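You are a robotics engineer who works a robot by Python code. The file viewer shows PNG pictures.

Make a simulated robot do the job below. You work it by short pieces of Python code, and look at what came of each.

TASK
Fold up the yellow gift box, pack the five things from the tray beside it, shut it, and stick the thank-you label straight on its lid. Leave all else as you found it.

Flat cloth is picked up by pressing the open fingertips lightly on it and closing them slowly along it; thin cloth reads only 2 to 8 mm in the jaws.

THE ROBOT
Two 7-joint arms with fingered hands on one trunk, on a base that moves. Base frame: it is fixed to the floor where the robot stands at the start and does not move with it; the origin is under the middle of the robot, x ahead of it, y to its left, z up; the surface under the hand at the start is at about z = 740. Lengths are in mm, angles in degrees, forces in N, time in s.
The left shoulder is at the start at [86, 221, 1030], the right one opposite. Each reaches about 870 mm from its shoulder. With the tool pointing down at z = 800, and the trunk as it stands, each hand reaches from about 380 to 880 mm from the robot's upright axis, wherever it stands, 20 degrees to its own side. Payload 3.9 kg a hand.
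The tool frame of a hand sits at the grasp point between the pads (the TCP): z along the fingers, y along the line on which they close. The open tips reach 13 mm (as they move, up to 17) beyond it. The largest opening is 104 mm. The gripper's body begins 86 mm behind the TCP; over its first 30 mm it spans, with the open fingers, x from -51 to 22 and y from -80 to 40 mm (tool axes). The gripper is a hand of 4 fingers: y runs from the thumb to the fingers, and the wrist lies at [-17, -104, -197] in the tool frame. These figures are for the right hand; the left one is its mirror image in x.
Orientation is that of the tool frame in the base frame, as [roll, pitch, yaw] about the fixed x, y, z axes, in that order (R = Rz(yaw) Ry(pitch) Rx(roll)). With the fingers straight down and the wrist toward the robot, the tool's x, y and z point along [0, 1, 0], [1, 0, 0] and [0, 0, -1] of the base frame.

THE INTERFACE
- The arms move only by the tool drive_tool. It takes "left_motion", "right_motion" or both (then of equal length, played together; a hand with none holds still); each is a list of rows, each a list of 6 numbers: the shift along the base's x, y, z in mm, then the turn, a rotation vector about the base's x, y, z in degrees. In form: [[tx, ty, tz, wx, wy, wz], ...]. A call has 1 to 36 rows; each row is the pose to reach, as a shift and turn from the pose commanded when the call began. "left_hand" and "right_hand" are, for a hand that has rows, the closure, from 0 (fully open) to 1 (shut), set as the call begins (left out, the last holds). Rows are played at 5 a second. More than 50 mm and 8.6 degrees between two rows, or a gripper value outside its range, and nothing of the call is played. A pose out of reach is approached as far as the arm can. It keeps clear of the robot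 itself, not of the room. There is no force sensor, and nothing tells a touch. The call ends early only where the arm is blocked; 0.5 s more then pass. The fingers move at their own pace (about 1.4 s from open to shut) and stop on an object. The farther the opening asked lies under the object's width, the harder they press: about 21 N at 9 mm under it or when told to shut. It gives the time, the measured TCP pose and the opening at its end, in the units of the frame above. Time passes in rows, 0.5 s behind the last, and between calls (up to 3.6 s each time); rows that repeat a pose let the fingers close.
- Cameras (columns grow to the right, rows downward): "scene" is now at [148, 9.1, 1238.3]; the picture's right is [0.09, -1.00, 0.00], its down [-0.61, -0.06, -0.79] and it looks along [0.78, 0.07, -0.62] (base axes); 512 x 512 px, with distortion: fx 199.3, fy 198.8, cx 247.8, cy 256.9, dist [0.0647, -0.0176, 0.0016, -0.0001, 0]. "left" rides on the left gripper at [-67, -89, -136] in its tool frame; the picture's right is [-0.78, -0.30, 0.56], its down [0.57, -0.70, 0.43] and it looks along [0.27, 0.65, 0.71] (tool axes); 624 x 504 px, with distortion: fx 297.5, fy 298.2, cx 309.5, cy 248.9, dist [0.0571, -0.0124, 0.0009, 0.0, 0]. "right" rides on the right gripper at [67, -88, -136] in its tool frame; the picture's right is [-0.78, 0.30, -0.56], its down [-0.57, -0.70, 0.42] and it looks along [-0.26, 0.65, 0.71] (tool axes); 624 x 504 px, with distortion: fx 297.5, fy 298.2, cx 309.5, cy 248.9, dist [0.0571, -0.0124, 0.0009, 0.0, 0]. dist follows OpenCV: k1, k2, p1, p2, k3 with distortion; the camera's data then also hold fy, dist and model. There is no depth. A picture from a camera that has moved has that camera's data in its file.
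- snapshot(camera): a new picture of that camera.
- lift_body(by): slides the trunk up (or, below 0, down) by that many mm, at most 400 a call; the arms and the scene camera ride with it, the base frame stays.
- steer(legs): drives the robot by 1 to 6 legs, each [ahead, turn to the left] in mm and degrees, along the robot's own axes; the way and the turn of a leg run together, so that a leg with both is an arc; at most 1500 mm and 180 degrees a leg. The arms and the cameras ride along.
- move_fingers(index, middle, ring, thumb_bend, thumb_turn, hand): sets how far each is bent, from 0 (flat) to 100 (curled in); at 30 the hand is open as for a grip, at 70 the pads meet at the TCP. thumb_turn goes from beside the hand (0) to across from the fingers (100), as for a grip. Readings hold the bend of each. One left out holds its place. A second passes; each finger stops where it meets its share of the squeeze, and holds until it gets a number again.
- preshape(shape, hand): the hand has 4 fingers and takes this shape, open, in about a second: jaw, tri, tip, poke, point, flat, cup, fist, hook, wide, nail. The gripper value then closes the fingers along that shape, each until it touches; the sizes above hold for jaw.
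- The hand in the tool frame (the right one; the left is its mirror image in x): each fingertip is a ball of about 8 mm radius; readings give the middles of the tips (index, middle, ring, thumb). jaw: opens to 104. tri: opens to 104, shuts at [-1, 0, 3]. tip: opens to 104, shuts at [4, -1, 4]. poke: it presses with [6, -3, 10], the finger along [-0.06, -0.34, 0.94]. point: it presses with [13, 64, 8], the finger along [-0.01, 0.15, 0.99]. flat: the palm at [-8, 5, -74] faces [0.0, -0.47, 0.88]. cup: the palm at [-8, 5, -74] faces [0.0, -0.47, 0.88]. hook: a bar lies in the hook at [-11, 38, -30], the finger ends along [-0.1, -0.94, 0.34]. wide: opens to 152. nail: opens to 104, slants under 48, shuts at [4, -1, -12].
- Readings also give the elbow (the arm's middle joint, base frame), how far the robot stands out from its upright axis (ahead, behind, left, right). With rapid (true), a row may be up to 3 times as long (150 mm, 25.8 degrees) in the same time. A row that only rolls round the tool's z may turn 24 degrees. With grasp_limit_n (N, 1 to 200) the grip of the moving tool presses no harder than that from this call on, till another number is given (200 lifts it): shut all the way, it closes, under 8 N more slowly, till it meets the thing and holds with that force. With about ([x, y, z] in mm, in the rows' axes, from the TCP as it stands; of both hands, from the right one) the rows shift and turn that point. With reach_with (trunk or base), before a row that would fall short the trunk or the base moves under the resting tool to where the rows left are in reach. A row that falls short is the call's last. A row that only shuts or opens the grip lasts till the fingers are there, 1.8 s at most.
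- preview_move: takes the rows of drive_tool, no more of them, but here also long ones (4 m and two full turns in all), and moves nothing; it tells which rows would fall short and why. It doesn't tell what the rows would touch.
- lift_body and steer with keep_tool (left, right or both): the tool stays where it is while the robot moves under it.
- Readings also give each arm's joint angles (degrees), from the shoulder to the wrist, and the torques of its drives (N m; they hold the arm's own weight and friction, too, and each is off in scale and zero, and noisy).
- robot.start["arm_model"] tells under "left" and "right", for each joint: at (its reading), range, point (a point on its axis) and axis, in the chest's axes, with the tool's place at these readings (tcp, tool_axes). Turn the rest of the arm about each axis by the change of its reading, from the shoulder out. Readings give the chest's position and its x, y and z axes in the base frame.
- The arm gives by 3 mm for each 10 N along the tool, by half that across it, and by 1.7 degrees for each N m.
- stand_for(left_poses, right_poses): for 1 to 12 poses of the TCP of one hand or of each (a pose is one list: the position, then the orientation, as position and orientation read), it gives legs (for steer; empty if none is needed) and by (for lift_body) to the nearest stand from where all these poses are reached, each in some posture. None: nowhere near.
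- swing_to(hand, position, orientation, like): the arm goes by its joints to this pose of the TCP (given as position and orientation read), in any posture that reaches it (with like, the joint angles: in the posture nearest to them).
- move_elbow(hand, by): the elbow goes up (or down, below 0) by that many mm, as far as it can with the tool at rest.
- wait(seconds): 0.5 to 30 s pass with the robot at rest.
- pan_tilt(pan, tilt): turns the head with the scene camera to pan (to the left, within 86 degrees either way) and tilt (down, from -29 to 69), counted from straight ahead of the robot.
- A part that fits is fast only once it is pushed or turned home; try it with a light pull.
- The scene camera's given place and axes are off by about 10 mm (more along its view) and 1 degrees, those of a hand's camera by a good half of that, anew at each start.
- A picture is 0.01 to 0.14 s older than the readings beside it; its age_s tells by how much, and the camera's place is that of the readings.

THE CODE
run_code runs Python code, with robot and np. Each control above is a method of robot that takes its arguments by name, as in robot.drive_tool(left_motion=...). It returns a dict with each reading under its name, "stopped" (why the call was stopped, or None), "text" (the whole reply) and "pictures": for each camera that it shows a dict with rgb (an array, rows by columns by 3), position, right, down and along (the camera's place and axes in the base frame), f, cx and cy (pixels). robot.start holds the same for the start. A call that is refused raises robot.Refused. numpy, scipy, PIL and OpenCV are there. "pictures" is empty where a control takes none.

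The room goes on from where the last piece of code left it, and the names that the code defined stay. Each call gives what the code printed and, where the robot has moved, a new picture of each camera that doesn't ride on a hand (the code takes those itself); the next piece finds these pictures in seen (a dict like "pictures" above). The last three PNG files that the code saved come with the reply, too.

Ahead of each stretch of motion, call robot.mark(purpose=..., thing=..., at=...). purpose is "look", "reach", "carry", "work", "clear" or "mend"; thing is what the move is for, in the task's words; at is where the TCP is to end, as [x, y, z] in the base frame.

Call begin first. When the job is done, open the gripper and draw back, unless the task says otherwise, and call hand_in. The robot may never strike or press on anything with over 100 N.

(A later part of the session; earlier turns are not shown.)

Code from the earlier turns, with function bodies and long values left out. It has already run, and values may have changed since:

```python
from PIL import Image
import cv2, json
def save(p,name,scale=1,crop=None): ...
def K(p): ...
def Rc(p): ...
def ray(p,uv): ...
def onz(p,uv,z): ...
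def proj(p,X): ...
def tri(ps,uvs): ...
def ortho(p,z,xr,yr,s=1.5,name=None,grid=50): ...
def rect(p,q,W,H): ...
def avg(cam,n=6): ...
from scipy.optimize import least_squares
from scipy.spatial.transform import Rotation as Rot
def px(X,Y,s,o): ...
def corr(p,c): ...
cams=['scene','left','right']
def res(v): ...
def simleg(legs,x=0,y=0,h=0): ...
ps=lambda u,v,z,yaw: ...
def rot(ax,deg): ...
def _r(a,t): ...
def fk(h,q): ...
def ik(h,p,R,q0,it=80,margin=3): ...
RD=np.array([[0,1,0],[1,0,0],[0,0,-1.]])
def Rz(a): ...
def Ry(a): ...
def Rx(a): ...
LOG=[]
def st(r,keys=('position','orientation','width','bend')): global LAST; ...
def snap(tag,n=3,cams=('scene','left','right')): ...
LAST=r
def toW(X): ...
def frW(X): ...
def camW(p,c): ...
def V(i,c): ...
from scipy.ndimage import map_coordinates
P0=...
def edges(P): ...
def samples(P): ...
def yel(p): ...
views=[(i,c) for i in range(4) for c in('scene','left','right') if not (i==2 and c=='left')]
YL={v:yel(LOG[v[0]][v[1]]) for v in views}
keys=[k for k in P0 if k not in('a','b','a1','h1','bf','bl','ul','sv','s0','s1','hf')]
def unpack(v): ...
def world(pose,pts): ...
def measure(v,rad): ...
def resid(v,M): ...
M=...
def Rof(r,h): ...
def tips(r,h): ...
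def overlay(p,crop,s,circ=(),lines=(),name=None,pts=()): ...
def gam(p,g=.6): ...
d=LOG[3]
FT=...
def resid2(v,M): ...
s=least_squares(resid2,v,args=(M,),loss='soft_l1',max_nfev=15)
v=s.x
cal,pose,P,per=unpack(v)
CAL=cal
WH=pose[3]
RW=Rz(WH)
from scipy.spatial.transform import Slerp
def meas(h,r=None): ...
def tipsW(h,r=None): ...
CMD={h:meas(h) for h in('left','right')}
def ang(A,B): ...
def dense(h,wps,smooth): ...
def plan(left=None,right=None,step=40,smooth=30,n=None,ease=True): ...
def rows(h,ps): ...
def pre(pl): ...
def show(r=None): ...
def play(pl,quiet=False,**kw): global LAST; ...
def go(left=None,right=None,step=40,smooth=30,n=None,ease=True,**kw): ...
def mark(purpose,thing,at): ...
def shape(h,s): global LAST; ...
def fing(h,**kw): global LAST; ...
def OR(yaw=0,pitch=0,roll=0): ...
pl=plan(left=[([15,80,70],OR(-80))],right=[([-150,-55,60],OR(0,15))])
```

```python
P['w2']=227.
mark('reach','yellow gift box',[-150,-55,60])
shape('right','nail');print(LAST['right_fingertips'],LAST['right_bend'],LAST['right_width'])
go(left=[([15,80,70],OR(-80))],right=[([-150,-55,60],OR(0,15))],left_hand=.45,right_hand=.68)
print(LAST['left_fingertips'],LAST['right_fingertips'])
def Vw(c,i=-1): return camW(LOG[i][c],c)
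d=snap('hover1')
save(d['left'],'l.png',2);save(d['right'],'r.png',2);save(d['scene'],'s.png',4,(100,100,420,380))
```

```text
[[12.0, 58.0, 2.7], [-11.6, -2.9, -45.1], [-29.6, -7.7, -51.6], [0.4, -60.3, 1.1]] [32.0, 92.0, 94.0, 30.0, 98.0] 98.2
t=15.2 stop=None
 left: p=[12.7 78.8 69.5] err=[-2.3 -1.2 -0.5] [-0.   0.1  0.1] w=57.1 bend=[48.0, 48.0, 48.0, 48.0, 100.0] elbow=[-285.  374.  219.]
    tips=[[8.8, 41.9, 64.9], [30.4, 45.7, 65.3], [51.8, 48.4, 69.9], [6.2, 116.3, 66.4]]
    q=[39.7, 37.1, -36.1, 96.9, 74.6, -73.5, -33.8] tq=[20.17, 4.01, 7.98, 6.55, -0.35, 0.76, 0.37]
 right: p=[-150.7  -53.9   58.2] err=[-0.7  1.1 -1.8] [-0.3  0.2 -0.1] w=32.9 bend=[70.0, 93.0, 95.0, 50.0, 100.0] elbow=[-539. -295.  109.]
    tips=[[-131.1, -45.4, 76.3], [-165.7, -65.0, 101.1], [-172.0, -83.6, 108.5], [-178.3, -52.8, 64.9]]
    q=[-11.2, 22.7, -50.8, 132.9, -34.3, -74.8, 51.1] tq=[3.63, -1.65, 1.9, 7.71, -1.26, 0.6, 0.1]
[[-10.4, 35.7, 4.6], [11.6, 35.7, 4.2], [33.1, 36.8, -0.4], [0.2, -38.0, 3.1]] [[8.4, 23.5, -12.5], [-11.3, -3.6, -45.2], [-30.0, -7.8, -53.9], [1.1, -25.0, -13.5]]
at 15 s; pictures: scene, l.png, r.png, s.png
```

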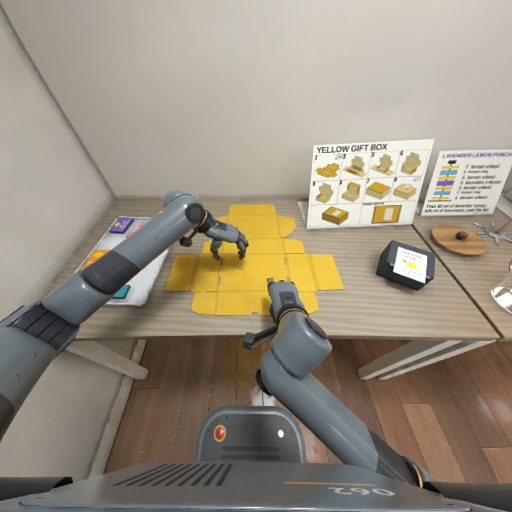

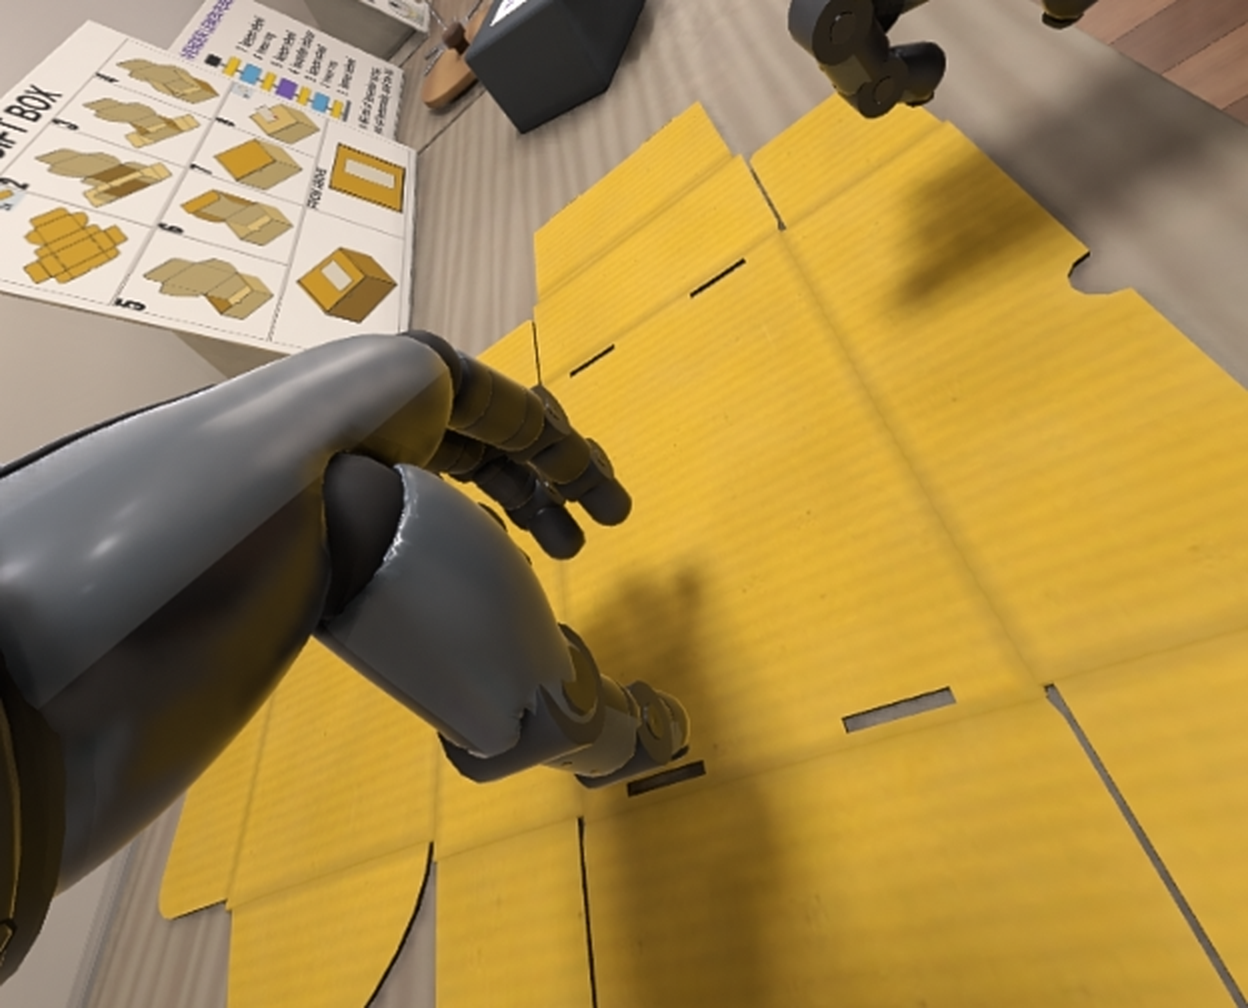

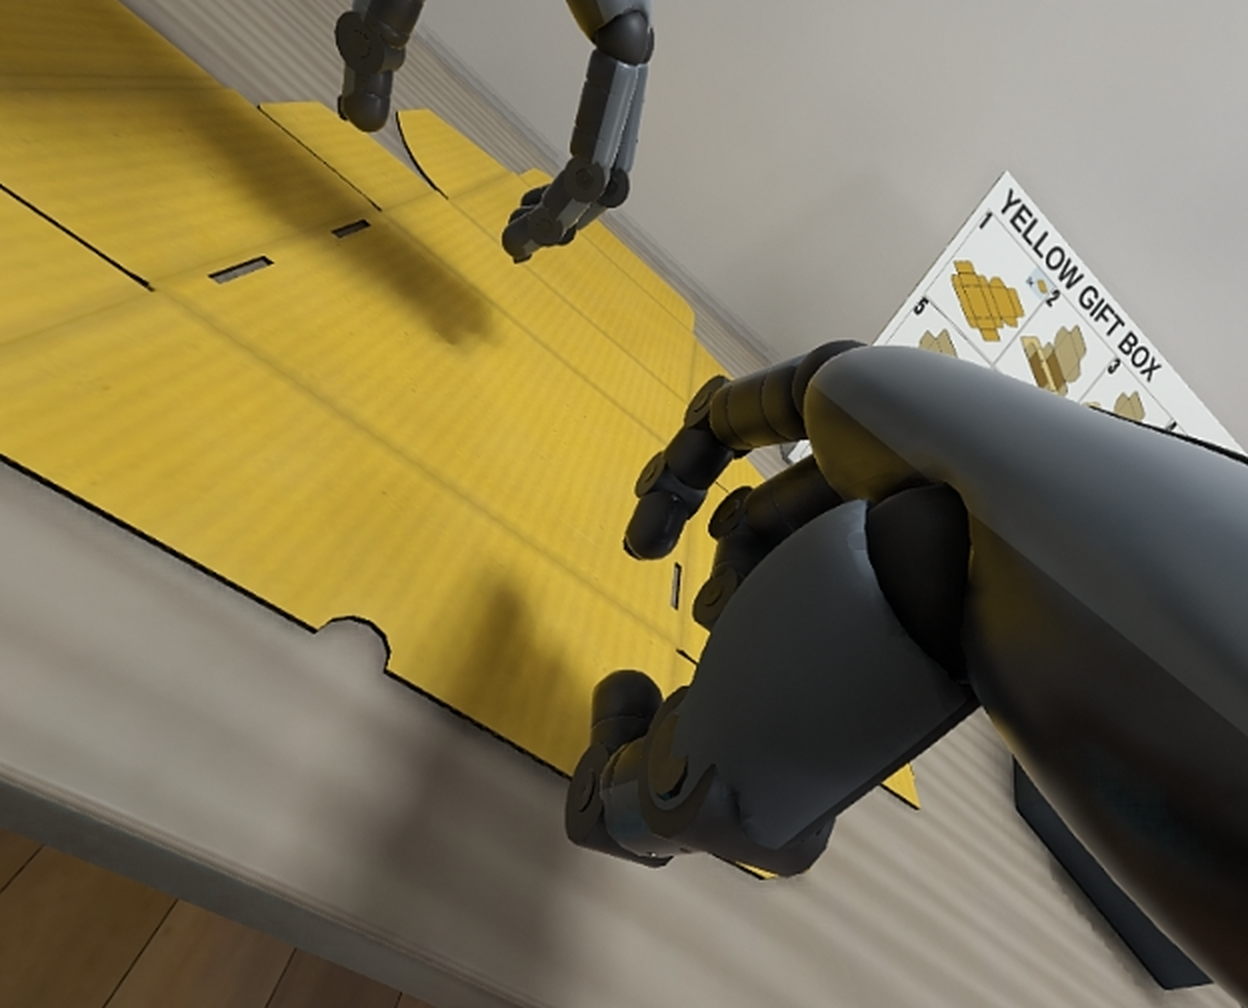

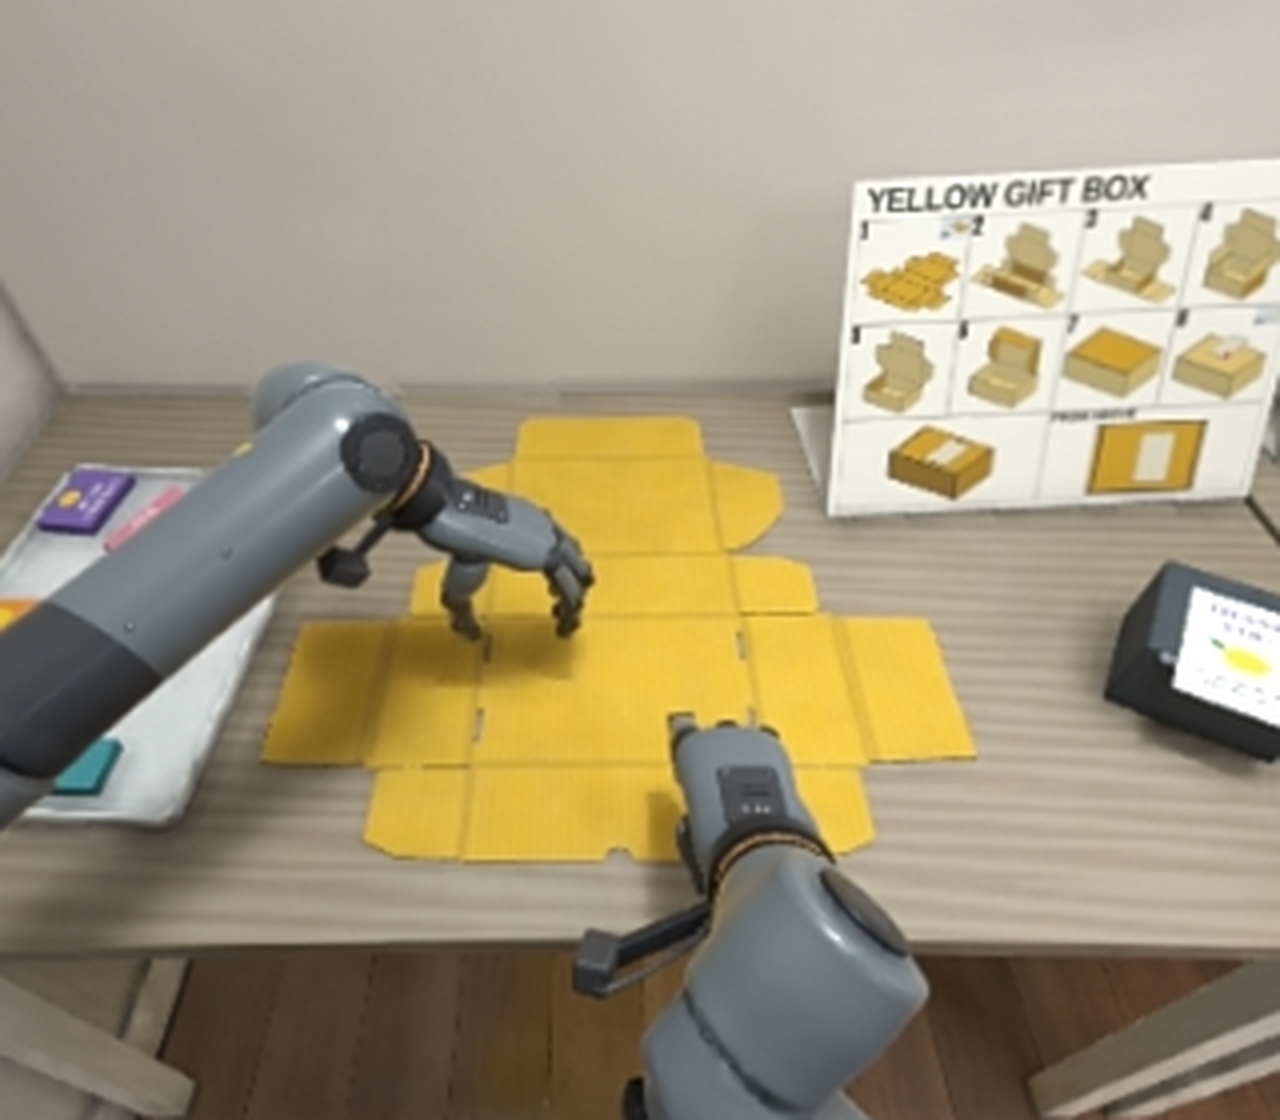

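```python
views+=[(4,c) for c in cams]
for w in views: YL[w]=yel(LOG[w[0]][w[1]])
v=np.r_[v,np.zeros(18)];v[22+keys.index('w2')]=227
def resid2(v,M):
    cal=unpack(v)[0]
    return np.r_[resid(v,M),v[22+keys.index('w2')]-227,np.concatenate([(proj(corr(LOG[i][c],cal[c]),tips(LOG[i]['r'],h)[k])[0]-u)/.7 for i,c,h,k,u in FT])]
for rad in (5,3):
    M=measure(v,rad);s=least_squares(resid2,v,args=(M,),loss='soft_l1',max_nfev=12);v=s.x
    print([len(M[w]) for w in views],np.sqrt(np.mean(s.fun**2)))
cal,pose,P,per=unpack(v);CAL=cal
print({c:cal[c].round(2) for c in cal},pose.round(2),{k:round(float(x),1) for k,x in P.items()});print(per[-3:].round(2));print(toW(pose[:3]))
d=LOG[4];T=[(x,8) for h in('left','right') for x in tipsW(h,d['r'])]
overlay(gam(Vw('left'),.5),(380,0,580,90),7,T,name='a.png')
overlay(gam(Vw('right'),.5),(150,0,340,150),7,T,name='b.png')
overlay(gam(Vw('right'),.5),(260,170,420,450),5,T,name='c.png');
```

```text
[186, 89, 35, 186, 91, 53, 98, 82, 187, 112, 121, 142, 67, 74] 0.3513843365561402
[187, 89, 37, 191, 92, 53, 98, 84, 190, 113, 123, 144, 72, 77] 0.26647325654290893
{'scene': array([  5.46, -10.02,  19.37,   0.21,   0.75,  -0.12]), 'left': array([ 4.23,  2.92, -4.59,  0.19,  0.73,  0.4 ]), 'right': array([-2.04, -0.07,  8.78, -0.61, -0.37,  0.34])} [495.09 252.56 742.63   7.56] {'a': 79.5, 'b': 120.5, 'a1': 81.0, 'h1': 203.5, 'a2': 76.1, 'a3': 73.3, 'h2': 287.6, 'bf': 118.0, 'le': 192.2, 'hf': 160.5, 'eg': 2.9, 'ec0': 154.6, 'ec1': 142.1, 'ecv': 167.0, 'bl': 110.0, 'ul': 315.0, 'ut': 389.5, 'bt': 104.8, 'wv': 181.2, 'w0': 307.3, 'w1': 282.6, 'w2': 227.0, 'sv': 115.0, 's0': 25.7, 's1': 58.7, 'ff': 159.9}
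[[-0.13  0.05 -0.16 -0.02  0.01  0.  ]
 [ 0.7   0.15 -1.23 -0.01 -0.05 -0.04]
 [ 0.42  0.19 -0.18  0.02 -0.03  0.02]]
[ 0.2903322  -0.34959183  1.64848064]
at 15 s; pictures: a.png, b.png, c.png
```

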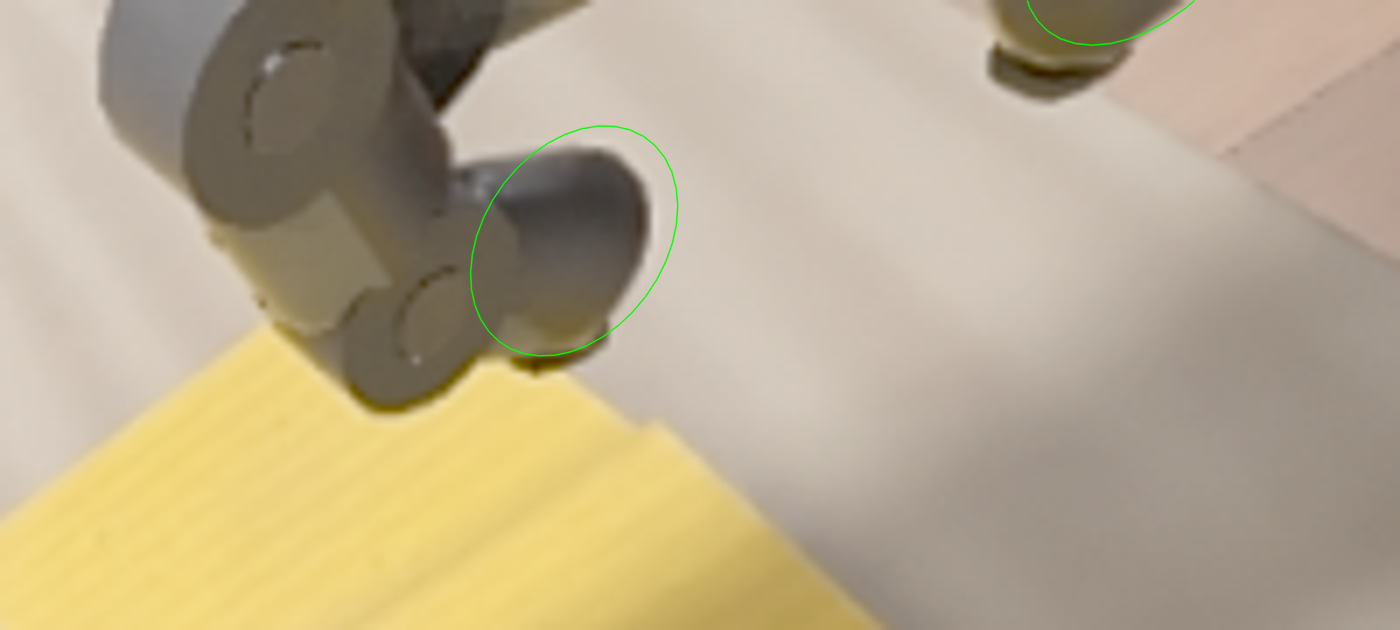

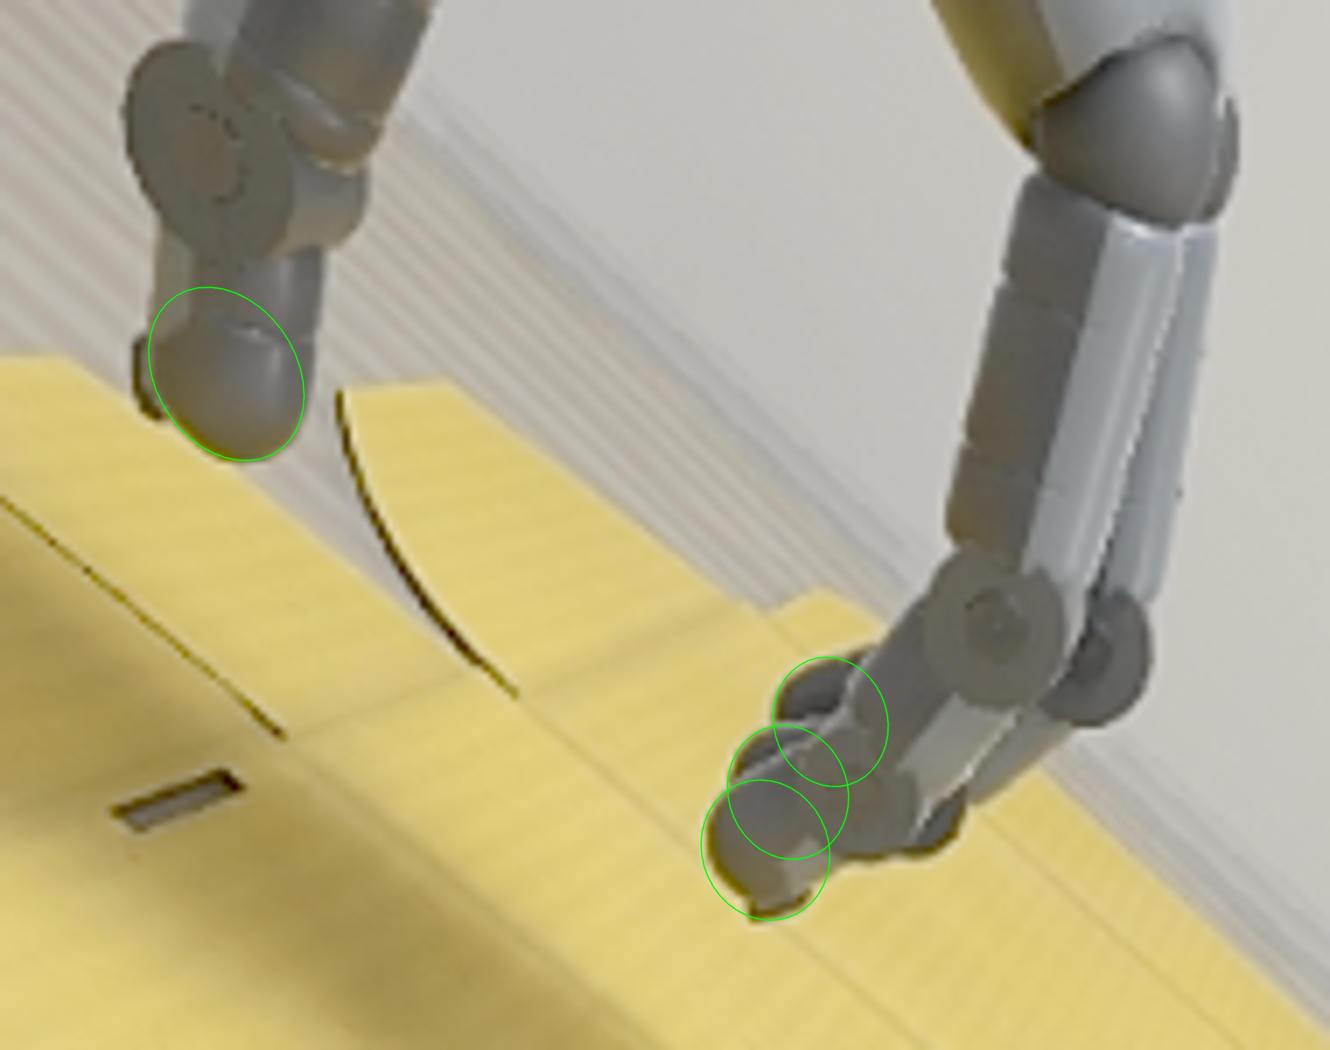

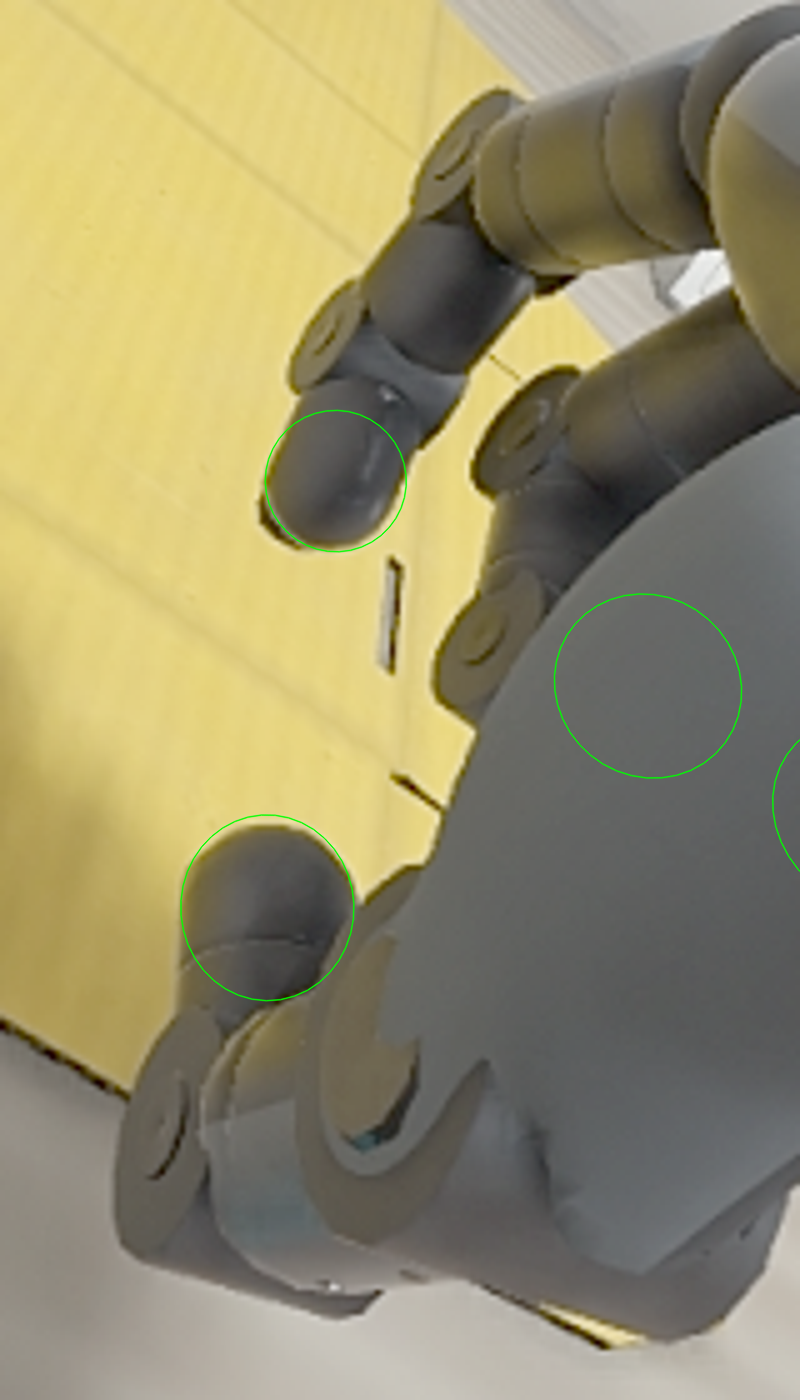

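```python
def toolray(i,c,h,uv,x):
    p=V(i,c);t,R=meas(h,LOG[i]['r']);o=(p['position']-t)@R;dd=ray(p,[uv])[0]@R
    return (o+dd*(x-o[0])/dd[0]).round(1)
for x in (9,11,13):
    print(x,'thumb IP',toolray(4,'right','right',px(165,1130,5,(260,170)),x),'MCP',toolray(4,'right','right',px(375,1040,5,(260,170)),x+3),
      'idx DIP',toolray(4,'right','right',px(325,338,5,(260,170)),x+7),'PIP',toolray(4,'right','right',px(455,160,5,(260,170)),x+9))
t,R=meas('right',LOG[4]['r'])
for nm,a,b in [('DIP',px(325,338,5,(260,170)),px(440,315,7,(380,0))),('PIP',px(455,160,5,(260,170)),px(295,95,7,(380,0))),('nail',px(275,530,5,(260,170)),px(590,340,7,(380,0)))]:
    X,e=tri([V(4,'right'),V(4,'left')],[a,b]);print(nm,((X-t)@R).round(1),e)
print('thumb nail',toolray(4,'left','right',px(1020,75,7,(380,0)),2),toolray(4,'left','right',px(1100,70,7,(380,0)),2))
for nm,a in [('L DIP',(878,803)),('L PIP',(997,628)),('L MCP',(1140,135)),('L nail',(755,915)),('L nail back',(805,895))]:
    print(nm,toolray(4,'right','left',px(*a,7,(150,0)),-18 if 'nail' not in nm else -12))
print('L thumb IP',toolray(4,'right','left',px(210,152,7,(150,0)),-10),'nail',toolray(4,'right','left',px(155,415,7,(150,0)),-2))
```

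```text
9 thumb IP [  9.  -49.4 -23. ] MCP [ 12.  -47.8 -51.6] idx DIP [ 16.   40.9 -12.7] PIP [ 18.   55.1 -34. ]
11 thumb IP [ 11.  -50.6 -26.8] MCP [ 14.  -49.2 -54.5] idx DIP [ 18.   35.8 -17.4] PIP [ 20.   49.3 -38.1]
13 thumb IP [ 13.  -51.8 -30.6] MCP [ 16.  -50.5 -57.5] idx DIP [ 20.   30.8 -22.1] PIP [ 22.   43.5 -42.1]
DIP [ 17.   37.8 -16. ] [0.4, 0.4]
PIP [ 19.5  50.3 -38. ] [0.6, 0.6]
nail [ 8.5 20.8 -3. ] [0.6, 0.6]
thumb nail [  2.  -17.   -5.9] [  2.  -23.9  -3.3]
L DIP [-18.   42.9 -11.3]
L PIP [-18.   43.1 -35.5]
L MCP [-18.   28.6 -79.5]
L nail [-12.   38.7  11.6]
L nail back [-12.   42.4   5.5]
L thumb IP [-10.  -44.8 -17.6] nail [ -2.  -42.4  11.2]
at 15 s; pictures: none, as the robot has not moved
```

```python
NT=np.array([1,-19,-3.5])   # right thumb nail tip, tool frame, nail shape at 0.68
def at(pt,R,loc): return (np.array(pt,float)-R@np.array(loc,float),R)
R8=OR(0,8)
mark('reach','yellow gift box',at([-170,-50,0],R8,NT)[0])
go(left=[([17,68,19],OR(-80))],right=[at([-170,-50,7],R8,NT)],step=25)
go(left=[([17,68,11.5],OR(-80))],right=[at([-170,-50,0],R8,NT)],n=3)
print(LAST['left_fingertips'],LAST['right_fingertips'])
d=snap('down1')
overlay(gam(Vw('left'),.6),(380,0,624,170),6,name='a.png')
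overlay(gam(Vw('right'),.6),(150,200,420,504),4,name='b.png');
```

```text
t=16.3 stop=None
 left: p=[14.8 68.8 21.5] err=[-2.2  0.8  2.5] [-0.   0.1  0.2] w=57.1 bend=[48.0, 48.0, 48.0, 48.0, 100.0] elbow=[-285.  362.  204.]
    tips=[[10.9, 31.8, 16.9], [32.6, 35.7, 17.3], [53.9, 38.5, 21.9], [8.3, 106.2, 18.4]]
    q=[38.3, 33.7, -39.3, 91.4, 71.9, -68.9, -37.1] tq=[19.98, 3.55, 7.36, 6.94, -0.33, 0.72, 0.31]
 right: p=[-150.4  -50.8    6.6] err=[0.3 0.2 0.4] [-0.3 -0.   0. ] w=32.9 bend=[70.0, 93.0, 95.0, 50.0, 100.0] elbow=[-532. -290.  106.]
    tips=[[-128.8, -42.3, 22.2], [-160.2, -61.9, 50.9], [-165.6, -80.6, 59.1], [-177.0, -49.7, 16.5]]
    q=[-10.2, 21.5, -49.6, 126.1, -28.4, -74.0, 51.5] tq=[3.78, -1.65, 1.43, 7.37, -1.28, 0.48, 0.13]
t=17.4 stop=None
 left: p=[15.9 68.7 14.1] err=[-1.1  0.7  2.6] [-0.1 -0.   0.2] w=57.1 bend=[48.0, 49.0, 48.0, 48.0, 100.0] elbow=[-287.  359.  204.]
    tips=[[12.0, 31.7, 9.6], [33.7, 35.7, 10.0], [55.0, 38.4, 14.6], [9.4, 106.2, 11.0]]
    q=[38.1, 33.3, -39.6, 90.5, 71.7, -68.2, -37.9] tq=[18.72, 3.13, 5.67, 5.62, -0.38, 0.2, 0.31]
 right: p=[-151.3  -51.3   -0.8] err=[-0.6 -0.3  0. ] [-0.2 -0.   0. ] w=32.9 bend=[70.0, 93.0, 95.0, 50.0, 100.0] elbow=[-532. -292.  105.]
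    tips=[[-129.8, -42.8, 14.8], [-161.2, -62.5, 43.5], [-166.5, -81.1, 51.6], [-178.0, -50.2, 9.1]]
    q=[-10.5, 21.6, -49.6, 125.0, -28.7, -72.8, 52.2] tq=[3.15, -1.59, 1.56, 7.44, -1.16, 0.45, 0.02]
[[-10.4, 35.7, 4.6], [11.6, 35.7, 4.2], [33.1, 36.8, -0.4], [0.2, -38.0, 3.1]] [[8.4, 23.5, -12.5], [-11.3, -3.6, -45.2], [-30.0, -7.8, -53.9], [1.1, -25.0, -13.5]]
at 17 s; pictures: scene, a.png, b.png
```

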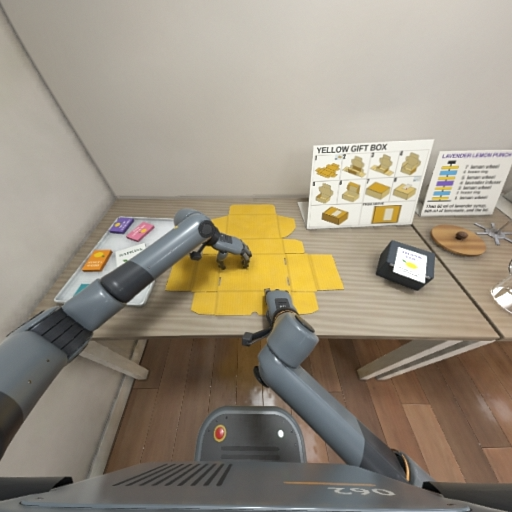

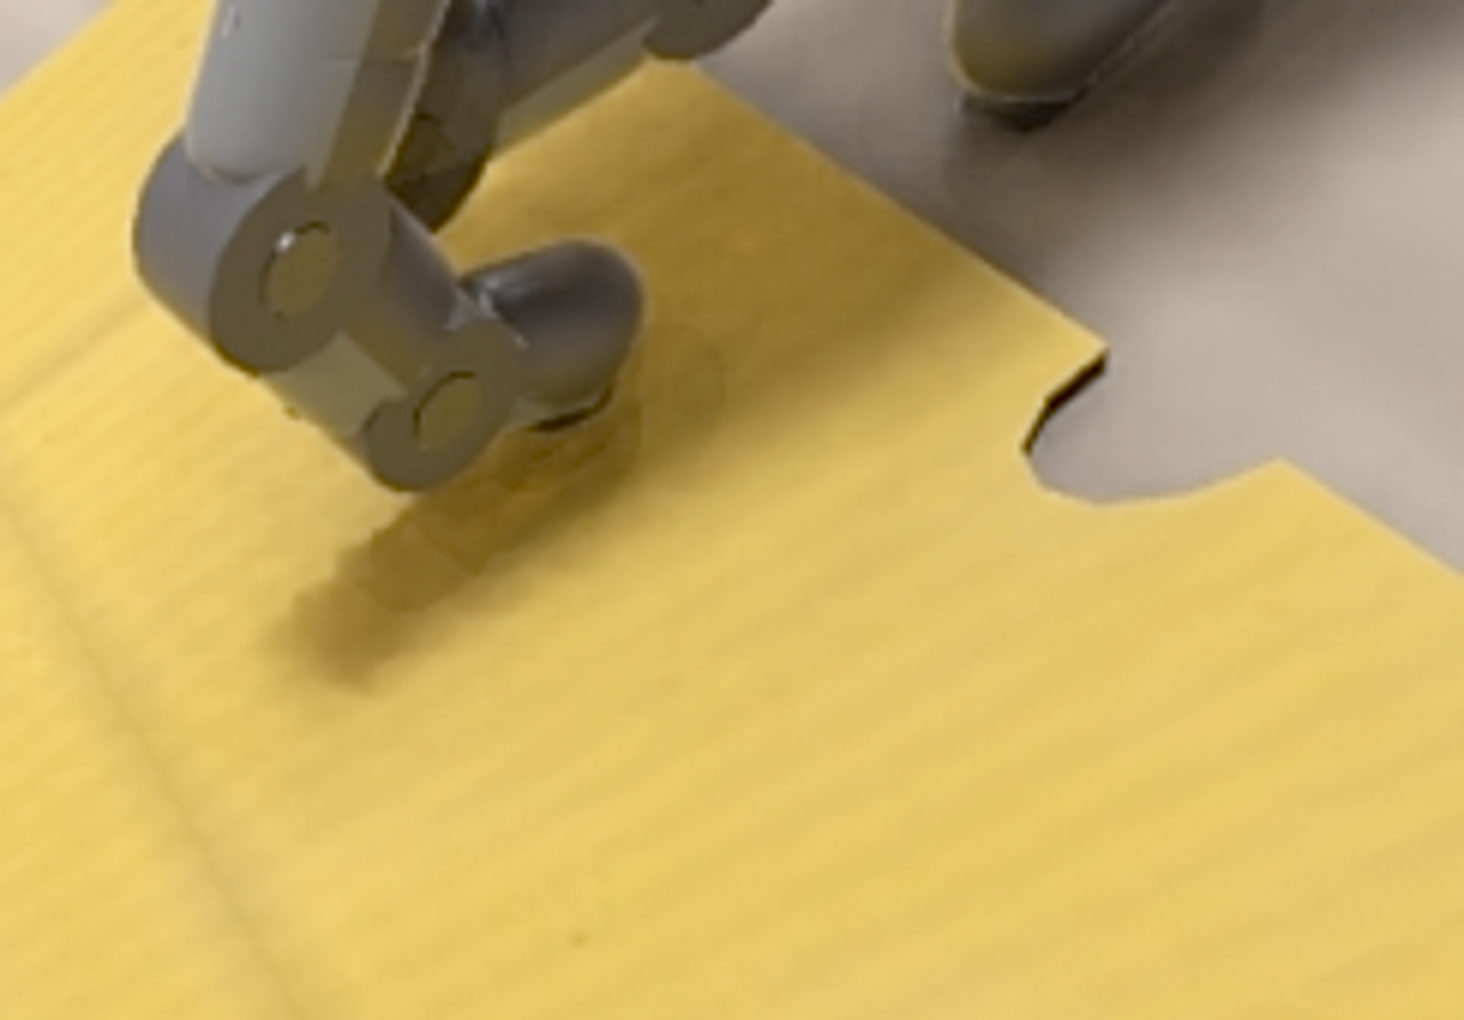

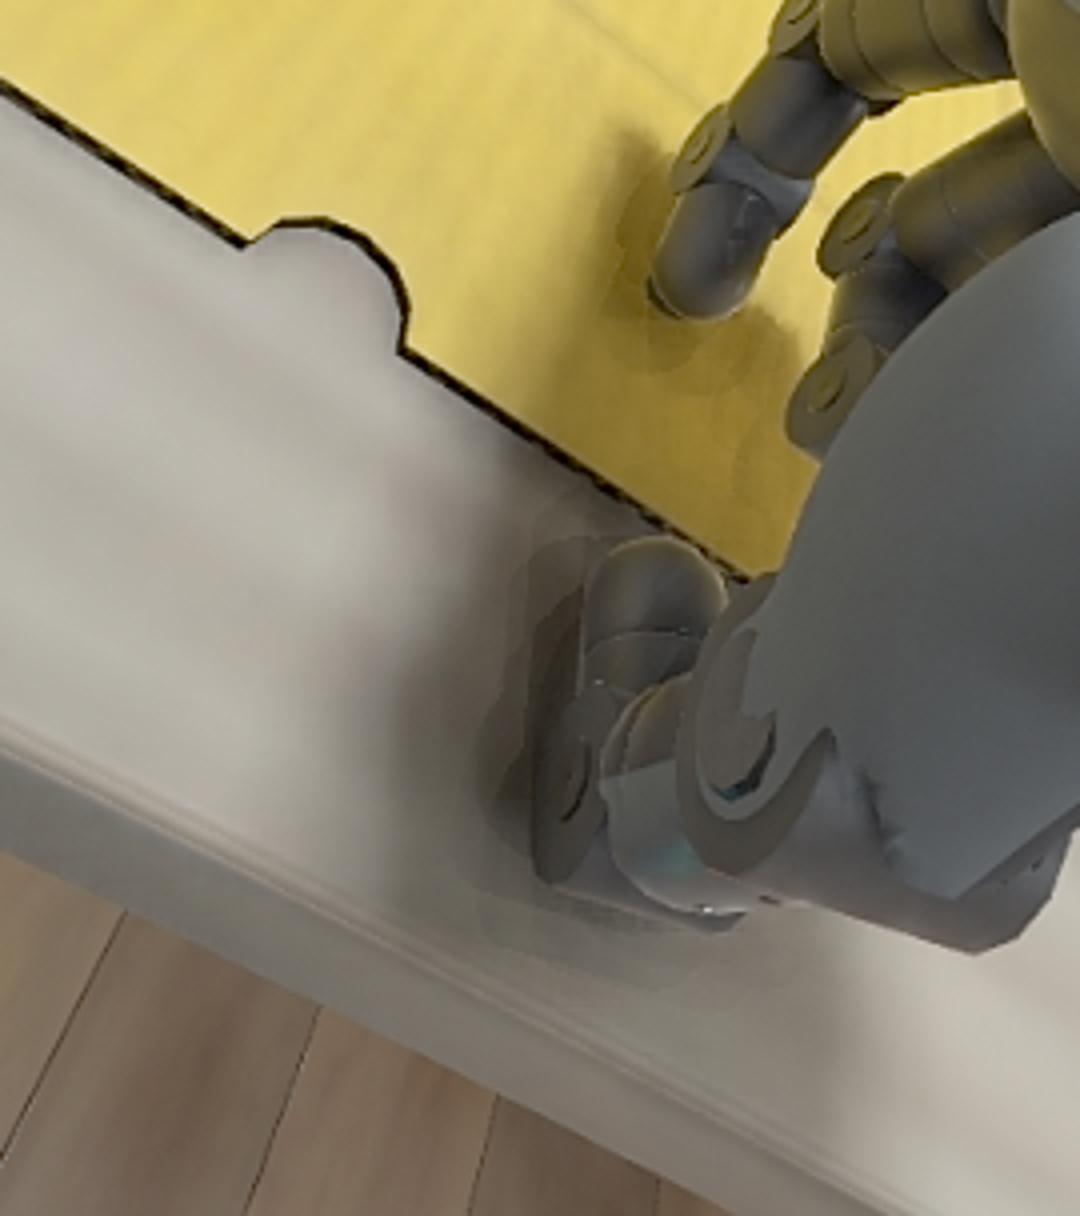

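```python
def force(h,r,ref,loc=(0,0,0)):
    q=r[h+'_joint angles'];pp,RR,Pj,Ax=fk(h,q);c=pp+RR@np.array(loc,float)
    J=np.cross(Ax,c-Pj)/1000;dt=np.array(r[h+'_joint torques'])-np.array(ref[h+'_joint torques'])
    w=1/np.array([.6,.4,.4,.35,.08,.05,.05]);F=np.linalg.lstsq(J*w[:,None],-dt*w,rcond=None)[0]
    return (RW.T@np.array(r['chest axes']).T@F).round(1)   # force on the hand, W axes
ref=LAST
mark('work','yellow gift box',at([-156,-50,-2],R8,NT)[0])
go(left=[([17,68,9.5],OR(-80))],right=[at([-169,-50,-2],R8,NT)],n=1)
print('F',force('left',LAST,ref),force('right',LAST,ref,NT))
```

```text
t=18.1 stop=None
 left: p=[15.7 68.5 14.1] err=[-1.3  0.5  4.6] [-0.2 -0.   0.3] w=57.3 bend=[48.0, 48.0, 48.0, 48.0, 100.0] elbow=[-285.  360.  203.]
    tips=[[11.9, 31.5, 9.6], [33.5, 35.4, 10.0], [54.9, 38.2, 14.6], [9.1, 105.9, 10.9]]
    q=[38.0, 33.2, -39.7, 90.6, 71.5, -68.1, -37.6] tq=[15.91, 3.22, 3.81, 5.37, -0.25, -0.11, 0.27]
 right: p=[-150.5  -51.1   -1.1] err=[-0.8 -0.1  1.7] [-0.3 -0.   0. ] w=33.9 bend=[70.0, 93.0, 95.0, 50.0, 100.0] elbow=[-536. -290.  105.]
    tips=[[-129.0, -42.6, 14.5], [-160.3, -62.2, 43.2], [-165.7, -80.9, 51.4], [-177.1, -50.0, 8.8]]
    q=[-10.4, 21.6, -49.5, 124.8, -28.6, -72.6, 52.2] tq=[3.41, -1.71, 2.07, 7.49, -0.95, 0.29, -0.01]
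F [0.6 0.6 4.1] [0.9 0.2 0.4]
at 18 s; pictures: scene
```

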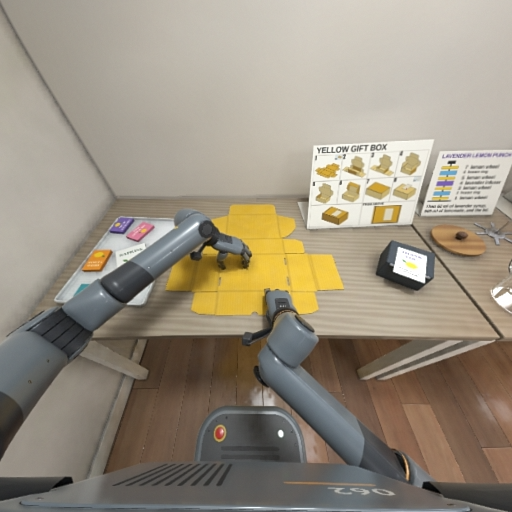

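```python
go(right=[at([-156,-50,-2.3],R8,NT)],n=3)
print('F',force('left',LAST,ref),force('right',LAST,ref,NT),LAST['right_fingertips'])
d=snap('slide1')
overlay(gam(Vw('left'),.6),(380,0,624,170),6,name='a.png')
overlay(gam(Vw('right'),.6),(150,200,420,504),4,name='b.png');
```

```text
t=19.1 stop=None
 left: p=[15.9 68.3 14.2] err=[-1.1  0.3  4.7] [-0.3 -0.2  0.3] w=57.2 bend=[48.0, 48.0, 48.0, 48.0, 100.0] elbow=[-289.  359.  201.]
    tips=[[12.2, 30.0, 10.1], [33.7, 35.3, 10.2], [55.0, 38.1, 14.9], [9.9, 104.9, 10.5]]
    q=[38.0, 33.2, -39.6, 90.5, 71.5, -67.9, -37.9] tq=[15.94, 2.97, 4.24, 5.53, -0.16, -0.13, 0.34]
 right: p=[-139.1  -50.    -1.1] err=[-2.4  1.   2. ] [-0.2  0.1  0. ] w=34.4 bend=[70.0, 93.0, 95.0, 48.0, 100.0] elbow=[-524. -284.  101.]
    tips=[[-117.6, -41.5, 14.5], [-148.9, -61.2, 43.2], [-154.3, -79.8, 51.3], [-167.6, -50.1, 7.8]]
    q=[-8.6, 20.6, -48.4, 123.4, -26.9, -72.9, 51.3] tq=[4.63, -2.2, 2.77, 6.33, -0.99, 0.64, 0.06]
F [1.2 0.6 3.1] [-3.7 -0.6  3.3] [[8.4, 23.5, -12.5], [-11.3, -3.6, -45.2], [-30.0, -7.8, -53.9], [-0.1, -27.0, -12.7]]
at 19 s; pictures: scene, a.png, b.png
```

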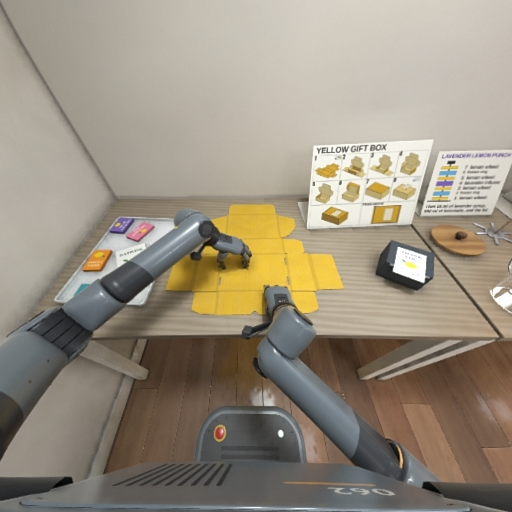

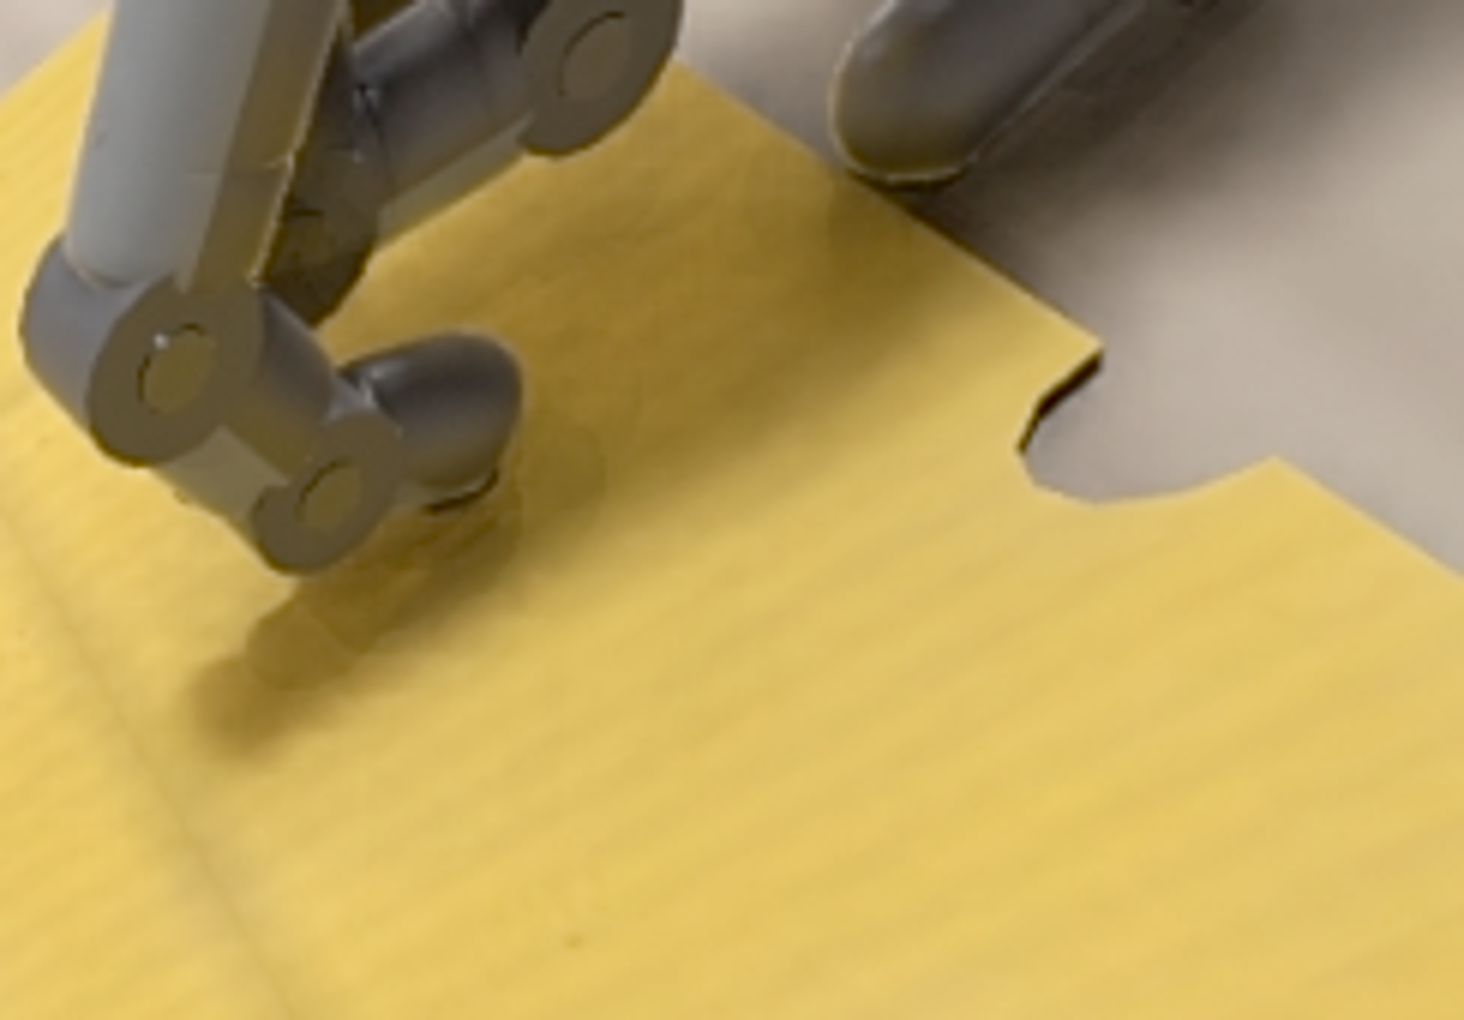

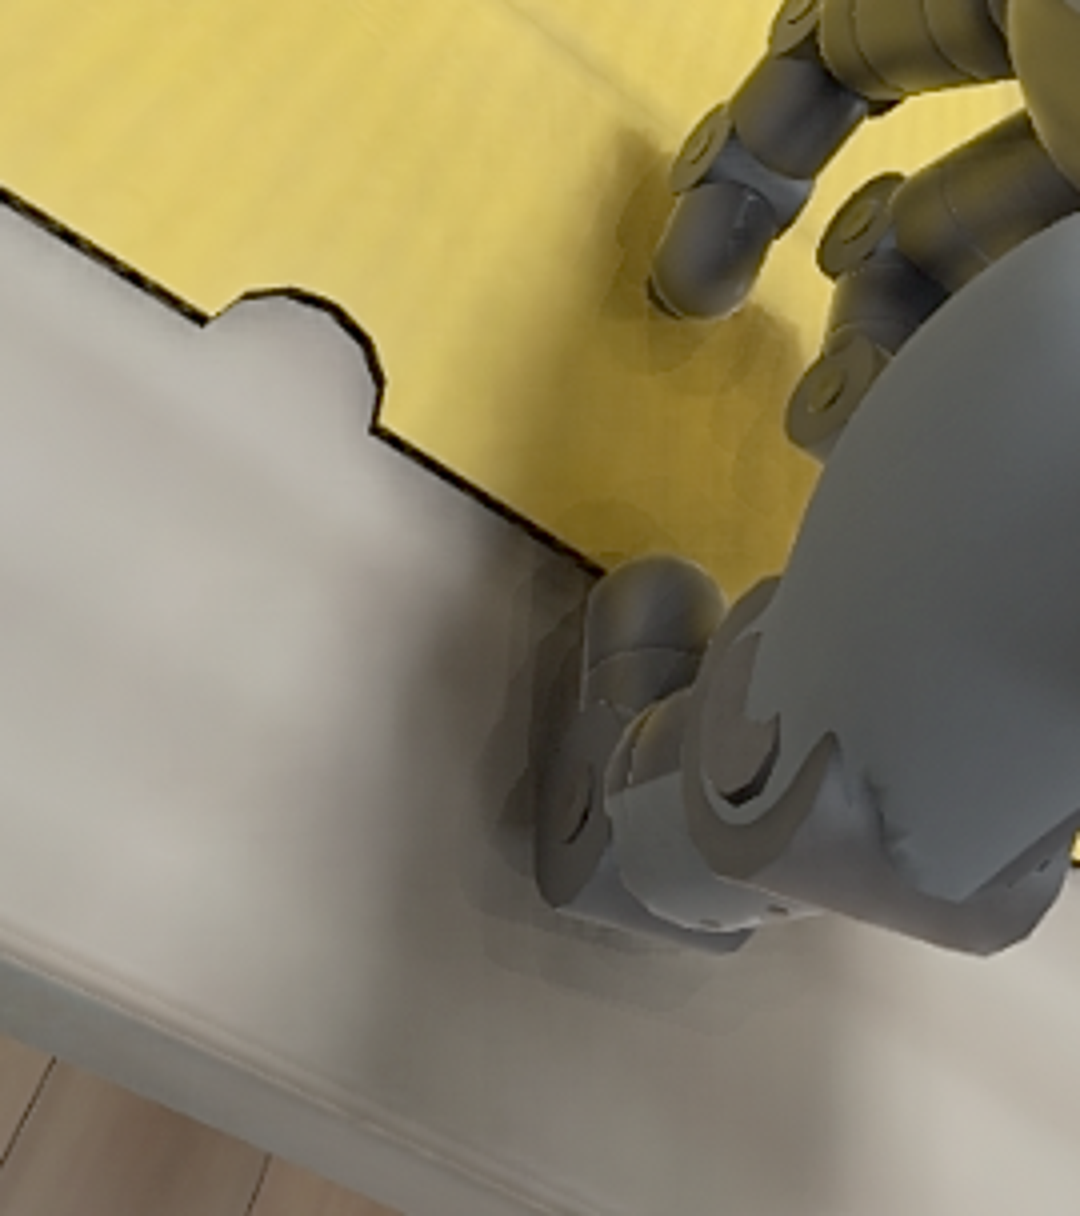

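```python
go(right=[at([-152.5,-50,-1.8],R8,NT)],n=2)
print('F',force('left',LAST,ref),force('right',LAST,ref,NT),LAST['right_fingertips'])
d=snap('slide2')
a=overlay(gam(Vw('left'),.6),(470,0,600,90),9)
go(right=[at([-152,-50,10],R8,NT)],n=3)
print('F',force('left',LAST,ref),force('right',LAST,ref,NT),LAST['right_fingertips'])
d=snap('lift1')
b=overlay(gam(Vw('left'),.6),(470,0,600,90),9);Image.fromarray(np.r_[a,b]).save('a.png')
overlay(gam(Vw('right'),.6),(150,200,420,504),4,name='b.png');
```

```text
t=19.9 stop=None
 left: p=[16.2 68.2 14.1] err=[-0.8  0.2  4.6] [-0.1 -0.2  0.2] w=57.2 bend=[48.0, 48.0, 48.0, 48.0, 100.0] elbow=[-287.  358.  202.]
    tips=[[13.1, 30.6, 10.2], [33.4, 33.8, 10.1], [55.3, 37.9, 14.7], [10.3, 104.8, 10.6]]
    q=[38.1, 33.2, -39.7, 90.4, 71.5, -68.1, -37.8] tq=[16.32, 2.93, 4.26, 5.51, -0.1, -0.29, 0.3]
 right: p=[-136.4  -51.3   -1.7] err=[-3.2 -0.3  0.9] [-0.   0.3  0.1] w=35.1 bend=[70.0, 93.0, 95.0, 47.0, 100.0] elbow=[-522. -284.  101.]
    tips=[[-114.8, -42.8, 13.9], [-146.0, -62.6, 42.6], [-151.3, -81.3, 50.7], [-164.8, -51.4, 7.3]]
    q=[-8.2, 20.5, -48.1, 123.1, -26.3, -72.9, 51.1] tq=[4.49, -1.42, 2.56, 6.41, -1.38, 1.08, 0.21]
F [1.9 0.1 2.6] [-7.  -1.2  3.3] [[8.4, 23.5, -12.5], [-11.3, -3.6, -45.2], [-30.0, -7.8, -53.9], [-0.1, -27.0, -12.7]]
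t=21.0 stop=None
 left: p=[16.3 68.4 14.5] err=[-0.7  0.4  5. ] [-0.2 -0.3  0.2] w=56.4 bend=[48.0, 48.0, 48.0, 48.0, 100.0] elbow=[-287.  358.  202.]
    tips=[[13.2, 30.7, 10.8], [33.5, 34.0, 10.7], [55.4, 38.1, 15.3], [10.4, 105.0, 10.8]]
    q=[38.1, 33.2, -39.6, 90.5, 71.6, -67.9, -38.0] tq=[15.38, 3.29, 3.92, 4.78, -0.2, -0.57, 0.32]
 right: p=[-132.9  -50.3    8.8] err=[-0.2  0.7 -0.4] [-0.1 -0.   0. ] w=33.5 bend=[70.0, 93.0, 95.0, 50.0, 100.0] elbow=[-518. -282.   99.]
    tips=[[-111.4, -41.9, 24.5], [-142.8, -61.5, 53.1], [-148.1, -80.2, 61.2], [-158.3, -49.3, 19.7]]
    q=[-7.6, 20.1, -47.8, 124.2, -26.0, -74.4, 50.2] tq=[4.97, -2.23, 2.01, 7.76, -1.39, 0.51, 0.06]
F [ 2.3 -0.8  3.9] [-0.4  0.4 -1.3] [[8.4, 23.5, -12.5], [-11.3, -3.6, -45.2], [-30.0, -7.8, -53.9], [1.0, -23.6, -14.3]]
at 21 s; pictures: scene, a.png, b.png
```

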